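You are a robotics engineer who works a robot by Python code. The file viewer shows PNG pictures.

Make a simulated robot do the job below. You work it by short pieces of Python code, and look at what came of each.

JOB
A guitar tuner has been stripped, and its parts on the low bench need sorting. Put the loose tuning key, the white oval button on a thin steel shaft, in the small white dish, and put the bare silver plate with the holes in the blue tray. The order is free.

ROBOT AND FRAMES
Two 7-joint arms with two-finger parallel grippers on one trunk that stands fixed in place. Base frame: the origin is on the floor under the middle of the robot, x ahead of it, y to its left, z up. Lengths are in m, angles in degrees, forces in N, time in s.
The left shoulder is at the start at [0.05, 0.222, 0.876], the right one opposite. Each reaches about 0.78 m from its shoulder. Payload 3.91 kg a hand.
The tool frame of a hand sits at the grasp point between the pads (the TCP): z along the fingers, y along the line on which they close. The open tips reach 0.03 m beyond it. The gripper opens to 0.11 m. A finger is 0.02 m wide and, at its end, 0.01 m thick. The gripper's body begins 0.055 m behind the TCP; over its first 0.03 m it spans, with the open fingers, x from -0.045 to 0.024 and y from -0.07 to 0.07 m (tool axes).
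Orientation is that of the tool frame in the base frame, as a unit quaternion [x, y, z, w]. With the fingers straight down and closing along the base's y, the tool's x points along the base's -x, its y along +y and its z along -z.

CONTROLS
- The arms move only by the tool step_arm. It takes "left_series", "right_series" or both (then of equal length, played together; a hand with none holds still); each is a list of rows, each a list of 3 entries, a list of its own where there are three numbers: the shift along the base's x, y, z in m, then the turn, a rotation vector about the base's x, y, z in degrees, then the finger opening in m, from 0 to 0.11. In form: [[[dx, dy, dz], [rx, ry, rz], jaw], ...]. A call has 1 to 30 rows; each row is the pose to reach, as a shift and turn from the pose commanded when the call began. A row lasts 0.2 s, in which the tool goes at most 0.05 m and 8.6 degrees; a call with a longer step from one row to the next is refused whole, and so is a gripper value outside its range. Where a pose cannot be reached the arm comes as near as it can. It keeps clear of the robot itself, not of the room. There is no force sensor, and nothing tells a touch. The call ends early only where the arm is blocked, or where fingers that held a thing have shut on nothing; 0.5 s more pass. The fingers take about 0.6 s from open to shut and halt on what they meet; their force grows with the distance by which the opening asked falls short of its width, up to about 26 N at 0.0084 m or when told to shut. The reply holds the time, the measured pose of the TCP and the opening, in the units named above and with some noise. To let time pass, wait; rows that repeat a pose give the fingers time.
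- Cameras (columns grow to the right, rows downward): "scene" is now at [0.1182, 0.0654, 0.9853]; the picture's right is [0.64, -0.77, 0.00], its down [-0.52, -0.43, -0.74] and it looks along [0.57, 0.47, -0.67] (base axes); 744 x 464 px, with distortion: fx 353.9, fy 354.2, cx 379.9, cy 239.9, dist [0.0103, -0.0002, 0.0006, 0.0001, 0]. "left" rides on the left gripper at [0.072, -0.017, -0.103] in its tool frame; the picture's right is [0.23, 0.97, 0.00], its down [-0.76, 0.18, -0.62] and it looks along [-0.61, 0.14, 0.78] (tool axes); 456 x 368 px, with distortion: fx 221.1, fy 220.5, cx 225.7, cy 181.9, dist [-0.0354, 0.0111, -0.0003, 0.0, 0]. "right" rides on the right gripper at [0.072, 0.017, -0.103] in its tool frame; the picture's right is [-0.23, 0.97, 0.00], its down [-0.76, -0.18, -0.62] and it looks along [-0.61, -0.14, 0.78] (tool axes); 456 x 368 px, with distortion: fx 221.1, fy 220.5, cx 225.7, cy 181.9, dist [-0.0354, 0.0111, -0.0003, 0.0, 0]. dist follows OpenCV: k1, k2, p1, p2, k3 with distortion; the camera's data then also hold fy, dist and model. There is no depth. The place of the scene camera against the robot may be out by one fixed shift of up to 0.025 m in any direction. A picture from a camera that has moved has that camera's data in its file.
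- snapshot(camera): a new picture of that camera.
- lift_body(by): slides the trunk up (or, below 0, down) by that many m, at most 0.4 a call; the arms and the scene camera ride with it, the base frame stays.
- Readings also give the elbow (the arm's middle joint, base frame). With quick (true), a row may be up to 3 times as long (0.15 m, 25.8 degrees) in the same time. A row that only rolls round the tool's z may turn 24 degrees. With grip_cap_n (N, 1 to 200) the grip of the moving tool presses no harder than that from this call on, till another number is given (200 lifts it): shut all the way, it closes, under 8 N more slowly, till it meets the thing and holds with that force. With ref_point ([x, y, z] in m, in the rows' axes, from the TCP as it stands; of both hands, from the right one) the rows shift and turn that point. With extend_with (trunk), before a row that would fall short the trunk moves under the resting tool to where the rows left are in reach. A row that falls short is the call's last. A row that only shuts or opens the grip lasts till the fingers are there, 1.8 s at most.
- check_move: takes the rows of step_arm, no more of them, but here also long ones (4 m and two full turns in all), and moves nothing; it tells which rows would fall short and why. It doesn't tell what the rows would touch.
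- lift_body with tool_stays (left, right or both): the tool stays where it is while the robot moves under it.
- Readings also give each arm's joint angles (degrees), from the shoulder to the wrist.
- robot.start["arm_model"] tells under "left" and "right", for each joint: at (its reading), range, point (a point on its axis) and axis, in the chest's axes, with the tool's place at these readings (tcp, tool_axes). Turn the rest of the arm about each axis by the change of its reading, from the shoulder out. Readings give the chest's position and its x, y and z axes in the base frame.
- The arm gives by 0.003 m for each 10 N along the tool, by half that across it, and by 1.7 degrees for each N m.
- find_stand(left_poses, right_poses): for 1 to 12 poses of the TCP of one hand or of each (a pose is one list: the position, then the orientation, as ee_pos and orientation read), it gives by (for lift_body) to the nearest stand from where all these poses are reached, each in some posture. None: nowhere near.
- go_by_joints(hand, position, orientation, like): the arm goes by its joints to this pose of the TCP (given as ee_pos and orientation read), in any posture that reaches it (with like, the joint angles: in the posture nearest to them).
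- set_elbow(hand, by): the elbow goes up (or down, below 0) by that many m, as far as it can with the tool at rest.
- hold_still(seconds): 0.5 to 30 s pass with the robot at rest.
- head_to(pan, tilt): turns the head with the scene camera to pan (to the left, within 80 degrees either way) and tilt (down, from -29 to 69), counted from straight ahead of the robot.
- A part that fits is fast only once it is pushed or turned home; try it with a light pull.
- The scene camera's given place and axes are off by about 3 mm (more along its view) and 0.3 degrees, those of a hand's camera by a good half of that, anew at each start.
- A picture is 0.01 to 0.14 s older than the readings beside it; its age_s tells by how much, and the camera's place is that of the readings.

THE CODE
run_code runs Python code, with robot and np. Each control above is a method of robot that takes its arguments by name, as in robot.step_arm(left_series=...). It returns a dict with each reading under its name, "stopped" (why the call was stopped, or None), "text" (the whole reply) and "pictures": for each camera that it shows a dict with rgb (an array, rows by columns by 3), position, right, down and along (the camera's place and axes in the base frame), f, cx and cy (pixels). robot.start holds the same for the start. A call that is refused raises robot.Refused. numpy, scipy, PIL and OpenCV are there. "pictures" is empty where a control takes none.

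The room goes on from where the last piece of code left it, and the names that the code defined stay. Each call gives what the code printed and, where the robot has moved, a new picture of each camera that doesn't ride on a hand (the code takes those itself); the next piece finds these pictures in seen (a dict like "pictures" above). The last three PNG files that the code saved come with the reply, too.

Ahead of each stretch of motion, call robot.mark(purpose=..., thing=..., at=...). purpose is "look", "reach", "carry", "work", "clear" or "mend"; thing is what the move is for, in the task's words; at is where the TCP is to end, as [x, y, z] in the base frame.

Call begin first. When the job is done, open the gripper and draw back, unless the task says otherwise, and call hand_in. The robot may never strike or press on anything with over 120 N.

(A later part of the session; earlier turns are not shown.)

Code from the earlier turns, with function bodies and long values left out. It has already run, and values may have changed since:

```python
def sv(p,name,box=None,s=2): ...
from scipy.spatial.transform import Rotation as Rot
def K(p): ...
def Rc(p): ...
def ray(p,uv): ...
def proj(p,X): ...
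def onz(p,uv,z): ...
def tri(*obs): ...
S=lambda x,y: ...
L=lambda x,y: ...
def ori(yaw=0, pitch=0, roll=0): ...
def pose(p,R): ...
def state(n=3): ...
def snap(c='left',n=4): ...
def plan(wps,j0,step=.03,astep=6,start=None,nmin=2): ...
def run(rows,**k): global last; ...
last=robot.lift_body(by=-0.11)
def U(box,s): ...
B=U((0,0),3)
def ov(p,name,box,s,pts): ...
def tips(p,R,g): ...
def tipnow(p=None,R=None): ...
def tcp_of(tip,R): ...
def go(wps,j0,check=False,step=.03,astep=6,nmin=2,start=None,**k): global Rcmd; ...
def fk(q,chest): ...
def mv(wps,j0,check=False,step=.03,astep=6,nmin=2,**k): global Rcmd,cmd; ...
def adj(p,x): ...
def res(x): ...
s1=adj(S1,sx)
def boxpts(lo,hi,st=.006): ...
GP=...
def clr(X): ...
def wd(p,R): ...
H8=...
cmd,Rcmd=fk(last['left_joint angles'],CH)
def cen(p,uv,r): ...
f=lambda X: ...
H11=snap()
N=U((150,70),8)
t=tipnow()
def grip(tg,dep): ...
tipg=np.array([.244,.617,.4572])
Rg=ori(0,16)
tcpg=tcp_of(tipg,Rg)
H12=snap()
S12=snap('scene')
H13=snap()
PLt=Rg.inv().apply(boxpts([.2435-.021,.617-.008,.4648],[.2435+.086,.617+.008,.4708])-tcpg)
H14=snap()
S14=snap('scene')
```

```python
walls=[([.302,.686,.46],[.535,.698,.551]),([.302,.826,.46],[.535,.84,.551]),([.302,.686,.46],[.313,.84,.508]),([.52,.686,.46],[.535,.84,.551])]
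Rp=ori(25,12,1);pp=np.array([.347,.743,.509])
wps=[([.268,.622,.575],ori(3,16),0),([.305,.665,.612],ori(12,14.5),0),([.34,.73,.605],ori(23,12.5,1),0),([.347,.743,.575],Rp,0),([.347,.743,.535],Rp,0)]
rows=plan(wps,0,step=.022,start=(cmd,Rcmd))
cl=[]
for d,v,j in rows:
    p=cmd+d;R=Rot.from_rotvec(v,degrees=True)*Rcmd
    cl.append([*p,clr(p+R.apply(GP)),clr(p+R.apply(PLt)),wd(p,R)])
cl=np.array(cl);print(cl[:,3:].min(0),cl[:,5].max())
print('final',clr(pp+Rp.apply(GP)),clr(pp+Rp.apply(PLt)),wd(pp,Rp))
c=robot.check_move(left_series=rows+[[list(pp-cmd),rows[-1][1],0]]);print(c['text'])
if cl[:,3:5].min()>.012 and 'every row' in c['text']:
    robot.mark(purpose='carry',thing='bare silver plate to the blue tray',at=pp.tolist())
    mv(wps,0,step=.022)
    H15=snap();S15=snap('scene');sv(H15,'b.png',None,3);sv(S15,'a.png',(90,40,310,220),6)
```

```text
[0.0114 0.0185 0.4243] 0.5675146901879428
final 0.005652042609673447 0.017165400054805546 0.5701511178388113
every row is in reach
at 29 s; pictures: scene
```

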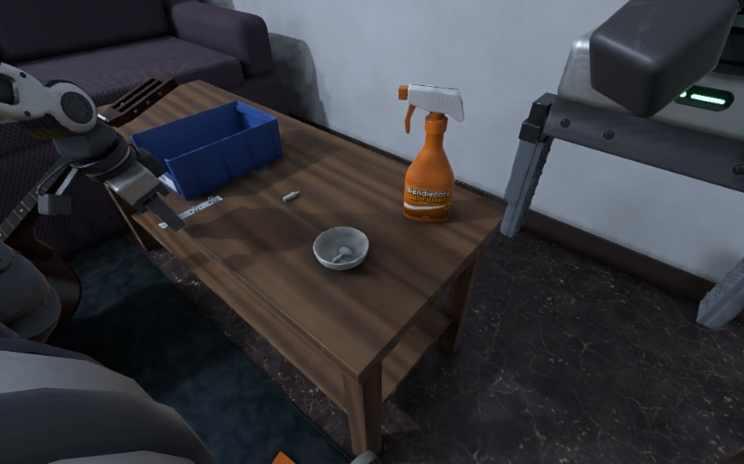

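```python
pp=np.array([.347,.745,.509])
wps=[([.268,.622,.578],ori(3,16),0),([.305,.665,.615],ori(12,14.5),0),([.341,.734,.608],ori(23,12.5,1),0),([.347,.745,.575],Rp,0),([.347,.745,.535],Rp,0)]
rows=plan(wps,0,step=.022,start=(cmd,Rcmd))
cl=[]
for d,v,j in rows:
    p=cmd+d;R=Rot.from_rotvec(v,degrees=True)*Rcmd
    cl.append([*p,clr(p+R.apply(GP)),clr(p+R.apply(PLt)),wd(p,R)])
cl=np.array(cl);print(cl[:,3:].min(0),cl[:,5].max())
c=robot.check_move(left_series=rows+[[list(pp-cmd),rows[-1][1],0]]);print(c['text'])
if cl[:,3:5].min()>.011 and 'every row' in c['text']:
    robot.mark(purpose='carry',thing='bare silver plate to the blue tray',at=pp.tolist())
    mv(wps,0,step=.022)
    H15=snap();S15=snap('scene');sv(H15,'b.png',None,3);sv(S15,'a.png',(90,40,310,220),6)
```

```text
[0.0134 0.0185 0.4241] 0.56928023505742
every row is in reach
{'stopped': None, 't': 32.8, 'left_ee_pos': [0.3478, 0.7445, 0.5367], 'left_orientation': [-0.215, 0.971, 0.032, 0.1], 'left_finger_gap': 0.0158, 'left_joint angles': [40.9, 72.2, -14.1, 36.4, 62.8, -83.5, -21.5], 'left_elbow': [0.1253, 0.5037, 0.7058], 'chest position': [0.0008, -0.0002, 0.7648]}
cmd [0.347 0.745 0.535] fk [0.3465 0.7447 0.5349]
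at 33 s; pictures: scene, b.png, a.png
```

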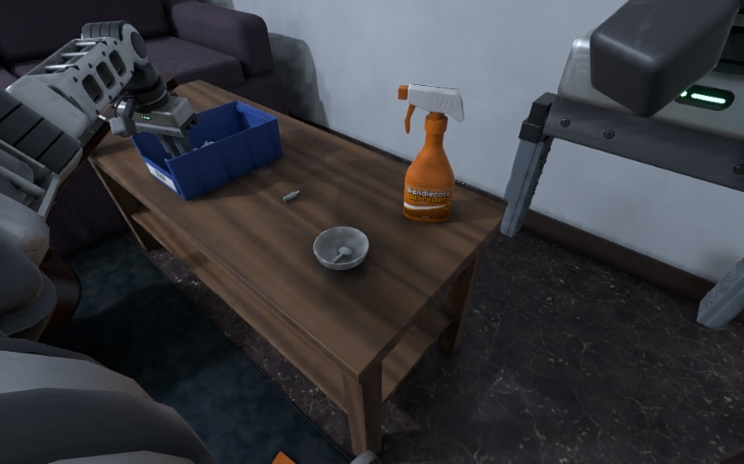

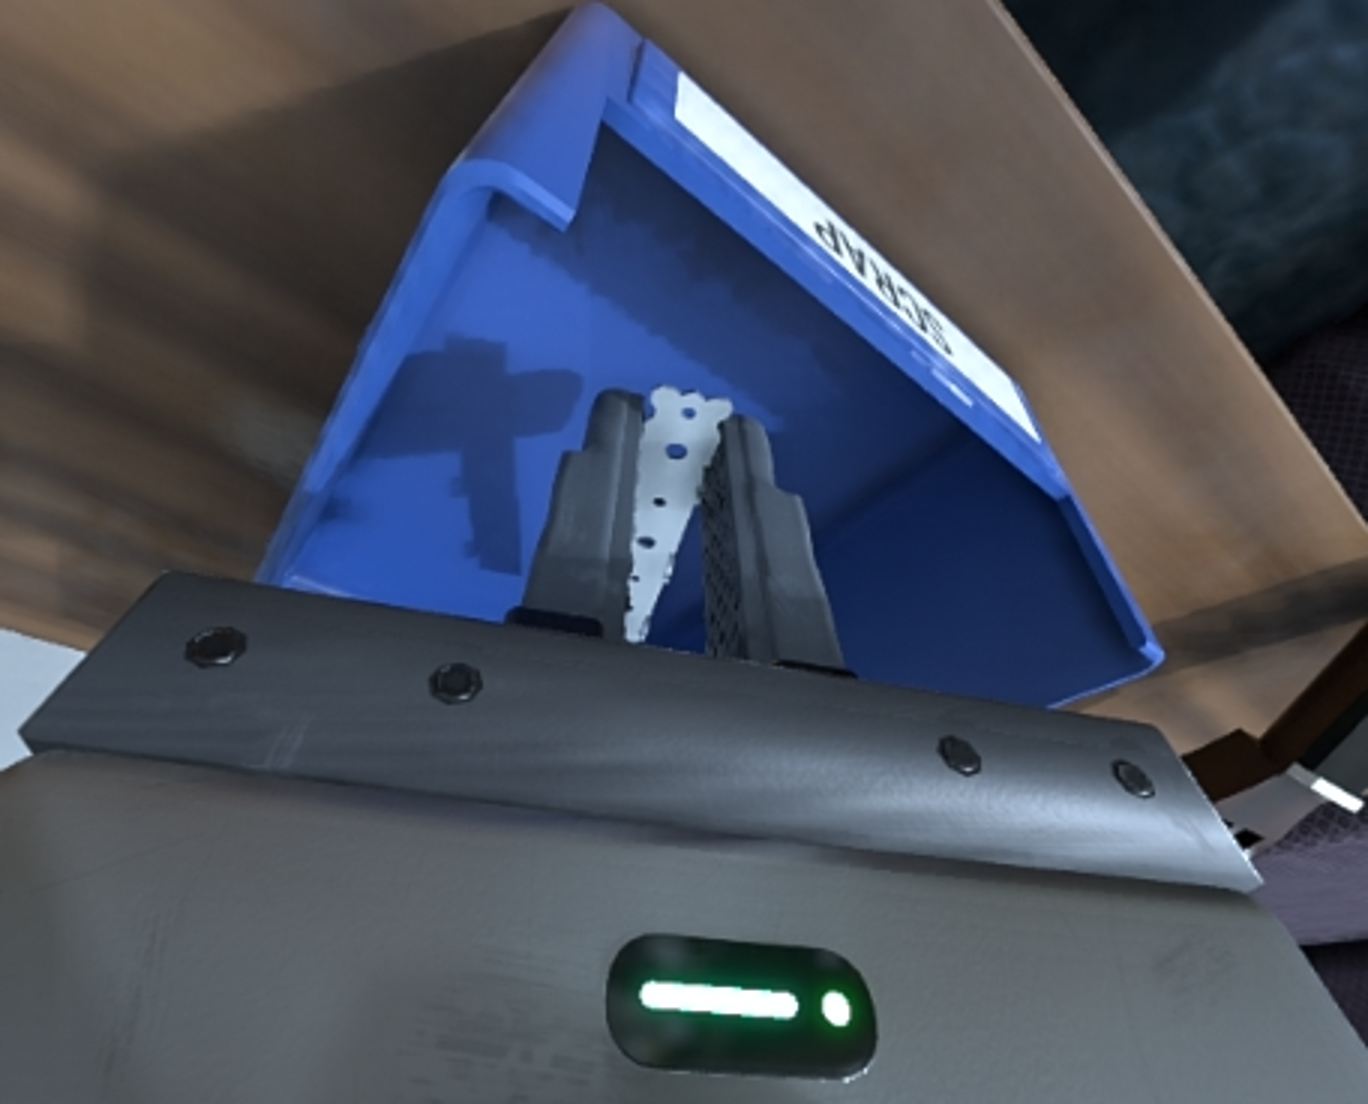

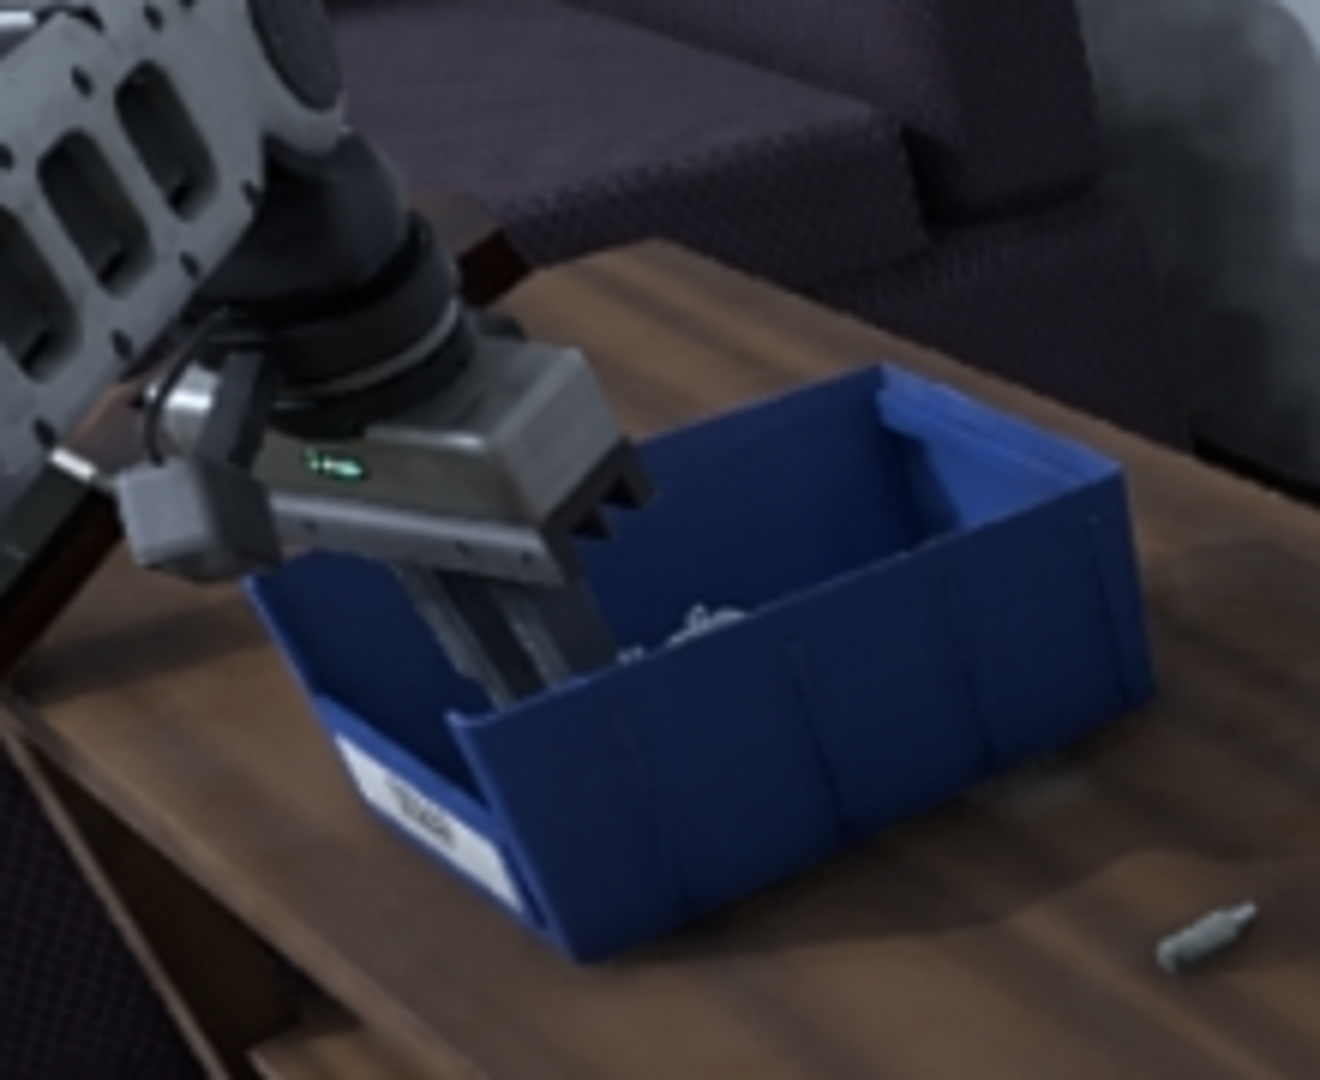

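```python
X,e=tri((H8,B(1084,213)),(H15,B(571,220)));print(X,e,'tip(cam)',tipnow(),'tip(cmd)',cmd+Rp.apply([0,0,.03]))
print(tri((s1,U((90,40),6)(450,714)),(H15,B(571,220))))
print('cam nominal',cmd+Rp.apply([.072,-.017,-.103]),H15['position'])
for z in[.509,.507,.505]:
    p=np.array([.347,.745,z]);pl=p+Rp.apply(PLt)
    print(z,p+Rp.apply([.022,-.045,-.055]),pl[:,2].min(),(p+Rp.apply(GP))[:,2].min())
```

```text
[0.3036 0.6957 0.5535] [np.float64(0.0012245045678407613), np.float64(0.001224504567840729)] tip(cam) [0.3547 0.7453 0.5089] tip(cmd) [0.3524 0.7481 0.5057]
(array([0.3048, 0.6964, 0.5522]), [np.float64(0.0005445312261462158), np.float64(0.0005445312261462413)])
cam nominal [0.2716 0.6894 0.6205] [0.2732 0.6878 0.6211]
0.509 [0.3365 0.6895 0.5574] 0.48113748397797607 0.4768497888099258
0.507 [0.3365 0.6895 0.5554] 0.47913748397797606 0.4748497888099258
0.505 [0.3365 0.6895 0.5534] 0.47713748397797606 0.4728497888099258
at 33 s; pictures: none, as the robot has not moved
```

```python
robot.mark(purpose='carry',thing='bare silver plate to the blue tray',at=[.347,.745,.507])
if mv([([.347,.745,.507],Rp,0)],0,step=.012):
    robot.mark(purpose='clear',thing='bare silver plate with the holes',at=[.33,.70,.65])
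    run([[[0,0,0],[0,0,0],.032]])
H16=snap();S16=snap('scene');sv(H16,'b.png',None,3);sv(S16,'a.png',(90,40,310,220),5)
```

```text
{'stopped': None, 't': 34.1, 'left_ee_pos': [0.3466, 0.7446, 0.508], 'left_orientation': [-0.214, 0.971, 0.033, 0.1], 'left_finger_gap': 0.0158, 'left_joint angles': [38.5, 70.4, -13.6, 34.2, 63.2, -79.9, -22.6], 'left_elbow': [0.1302, 0.5023, 0.6975], 'chest position': [0.0008, -0.0002, 0.7648]}
cmd [0.347 0.745 0.507] fk [0.3464 0.7451 0.5075]
{'stopped': None, 't': 34.6, 'left_ee_pos': [0.3467, 0.7446, 0.5081], 'left_orientation': [-0.215, 0.971, 0.033, 0.101], 'left_finger_gap': 0.0318, 'left_joint angles': [38.5, 70.4, -13.6, 34.2, 63.2, -79.9, -22.6], 'left_elbow': [0.1302, 0.5023, 0.6975], 'chest position': [0.0008, -0.0002, 0.7648]}
at 35 s; pictures: scene, b.png, a.png
```

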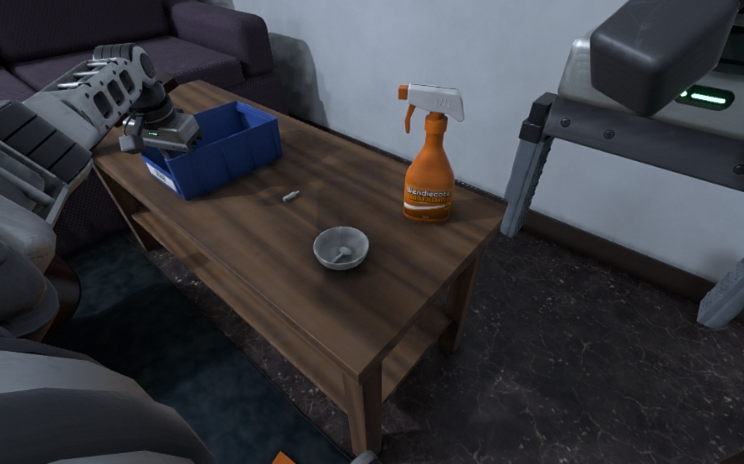

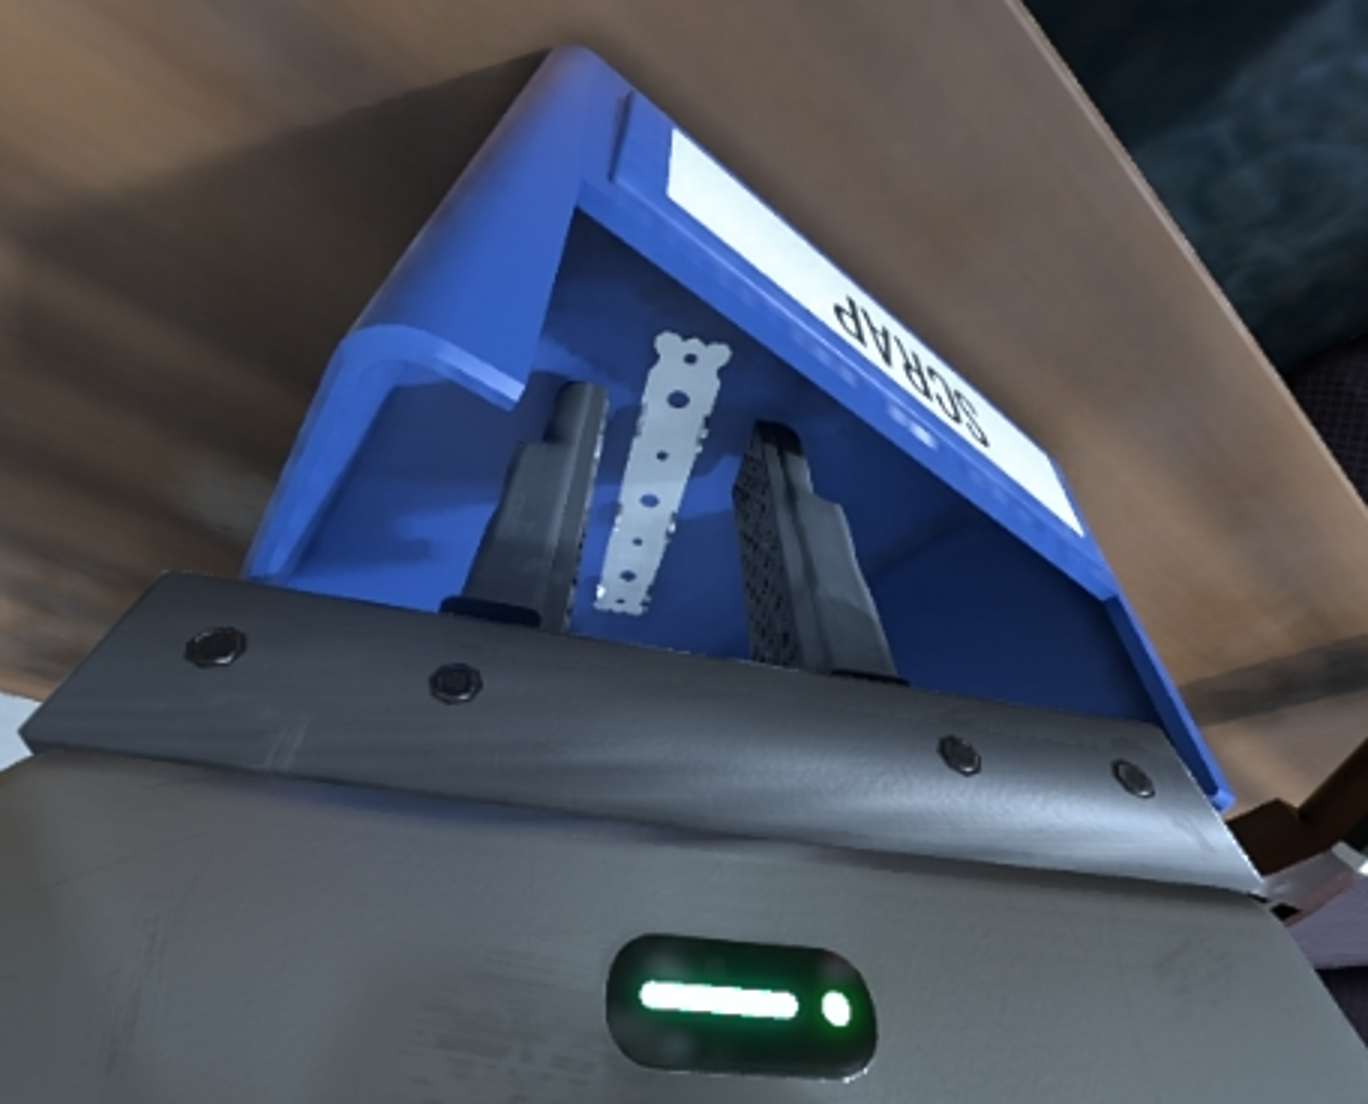

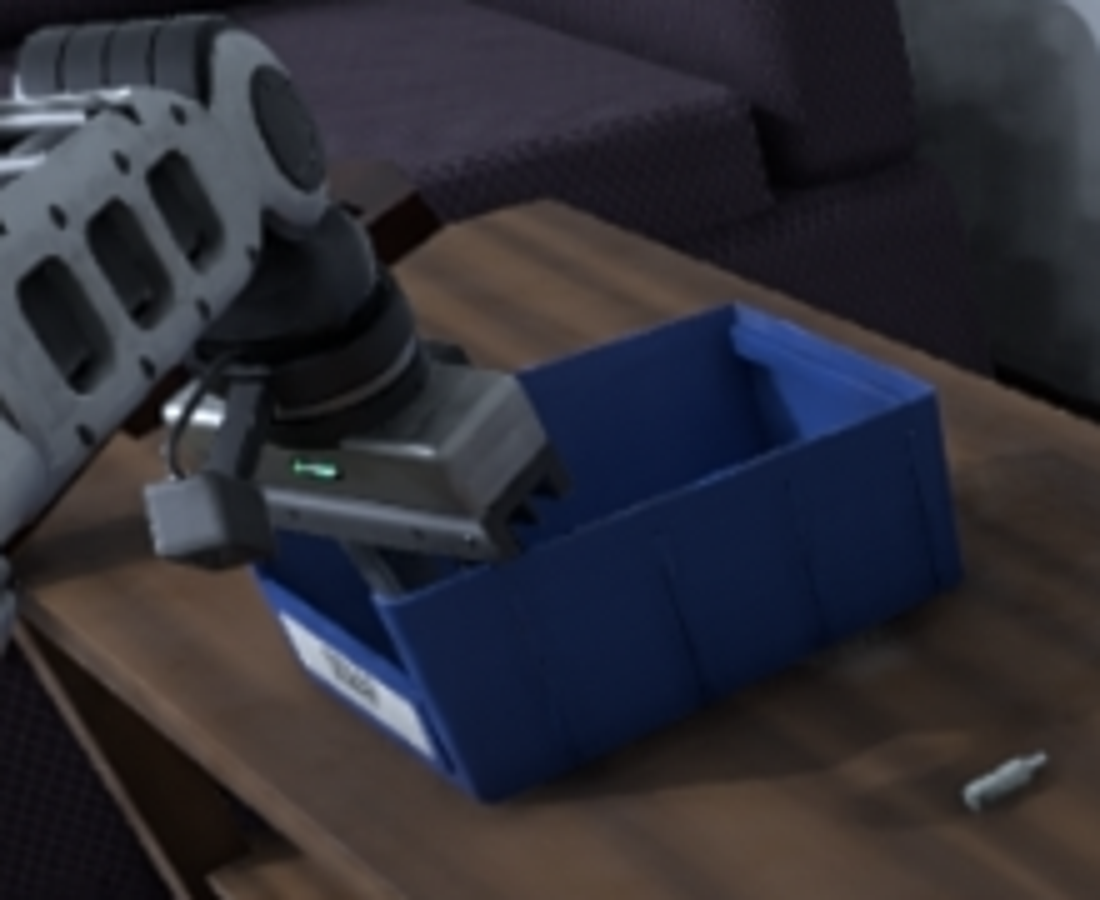

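```python
robot.mark(purpose='clear',thing='bare silver plate with the holes',at=[.30,.66,.69])
mv([([.347,.745,.56],Rp,.032),([.343,.741,.615],Rp,.032),([.30,.66,.69],Rp,.11)],.032,step=.03)
H17=snap();S17=snap('scene');sv(H17,'b.png',None,2.5);sv(S17,'a.png',(280,180,400,290),7)
```

```text
{'stopped': None, 't': 37.1, 'left_ee_pos': [0.3008, 0.6596, 0.6908], 'left_orientation': [-0.214, 0.971, 0.033, 0.101], 'left_finger_gap': 0.1101, 'left_joint angles': [37.5, 108.9, -36.6, 77.3, 102.6, -83.6, 1.4], 'left_elbow': [0.0089, 0.5101, 0.8448], 'chest position': [0.0008, -0.0002, 0.7648]}
cmd [0.3  0.66 0.69] fk [0.2992 0.6598 0.6896]
at 37 s; pictures: scene, b.png, a.png
```

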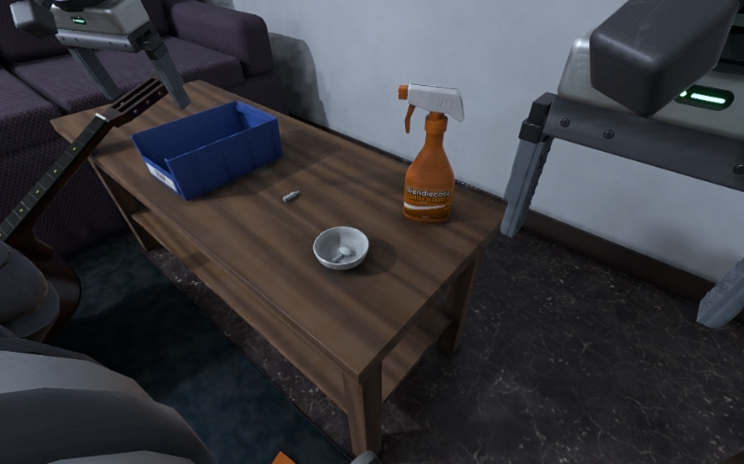

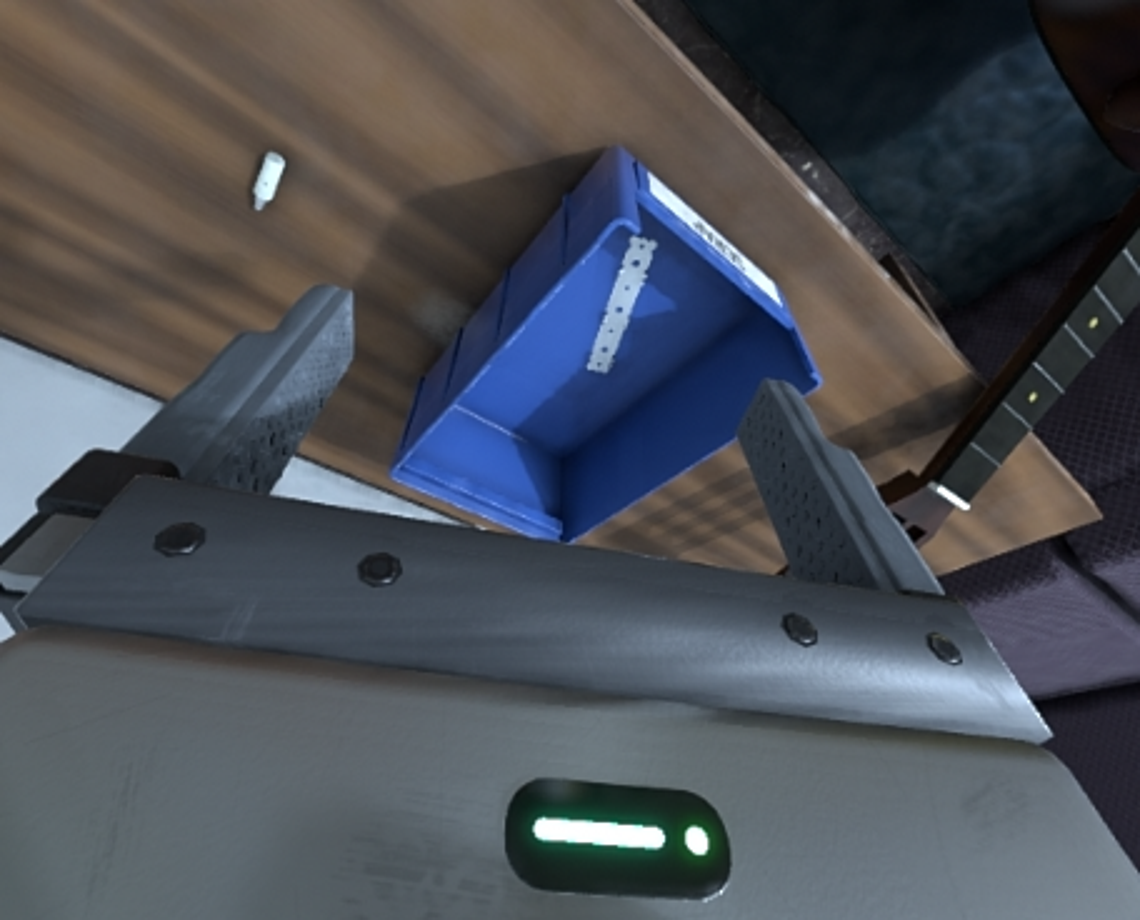

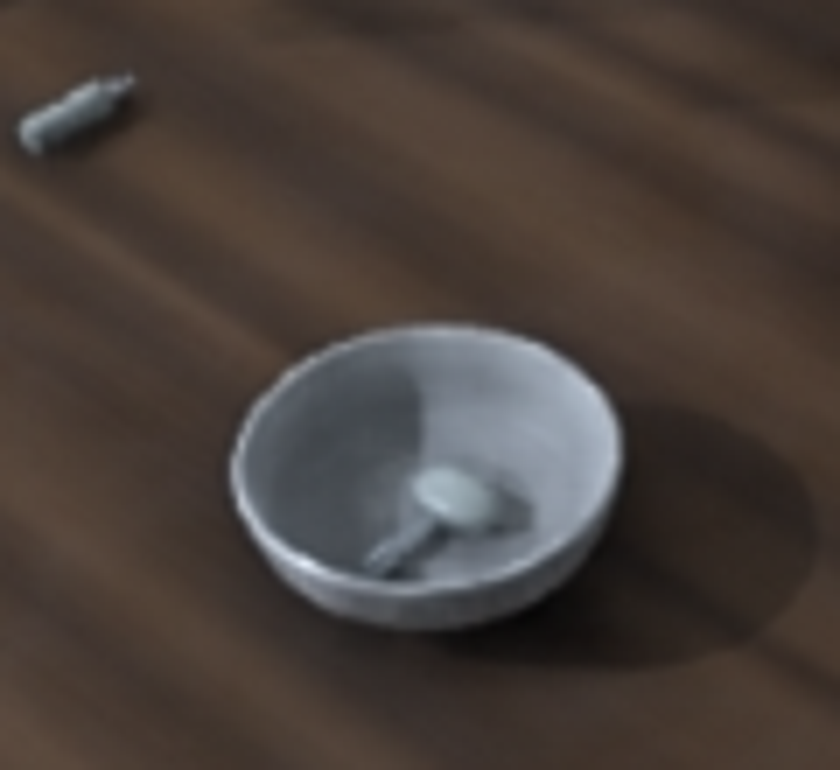

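Request:
hand_in()

```text
Handed in.
```

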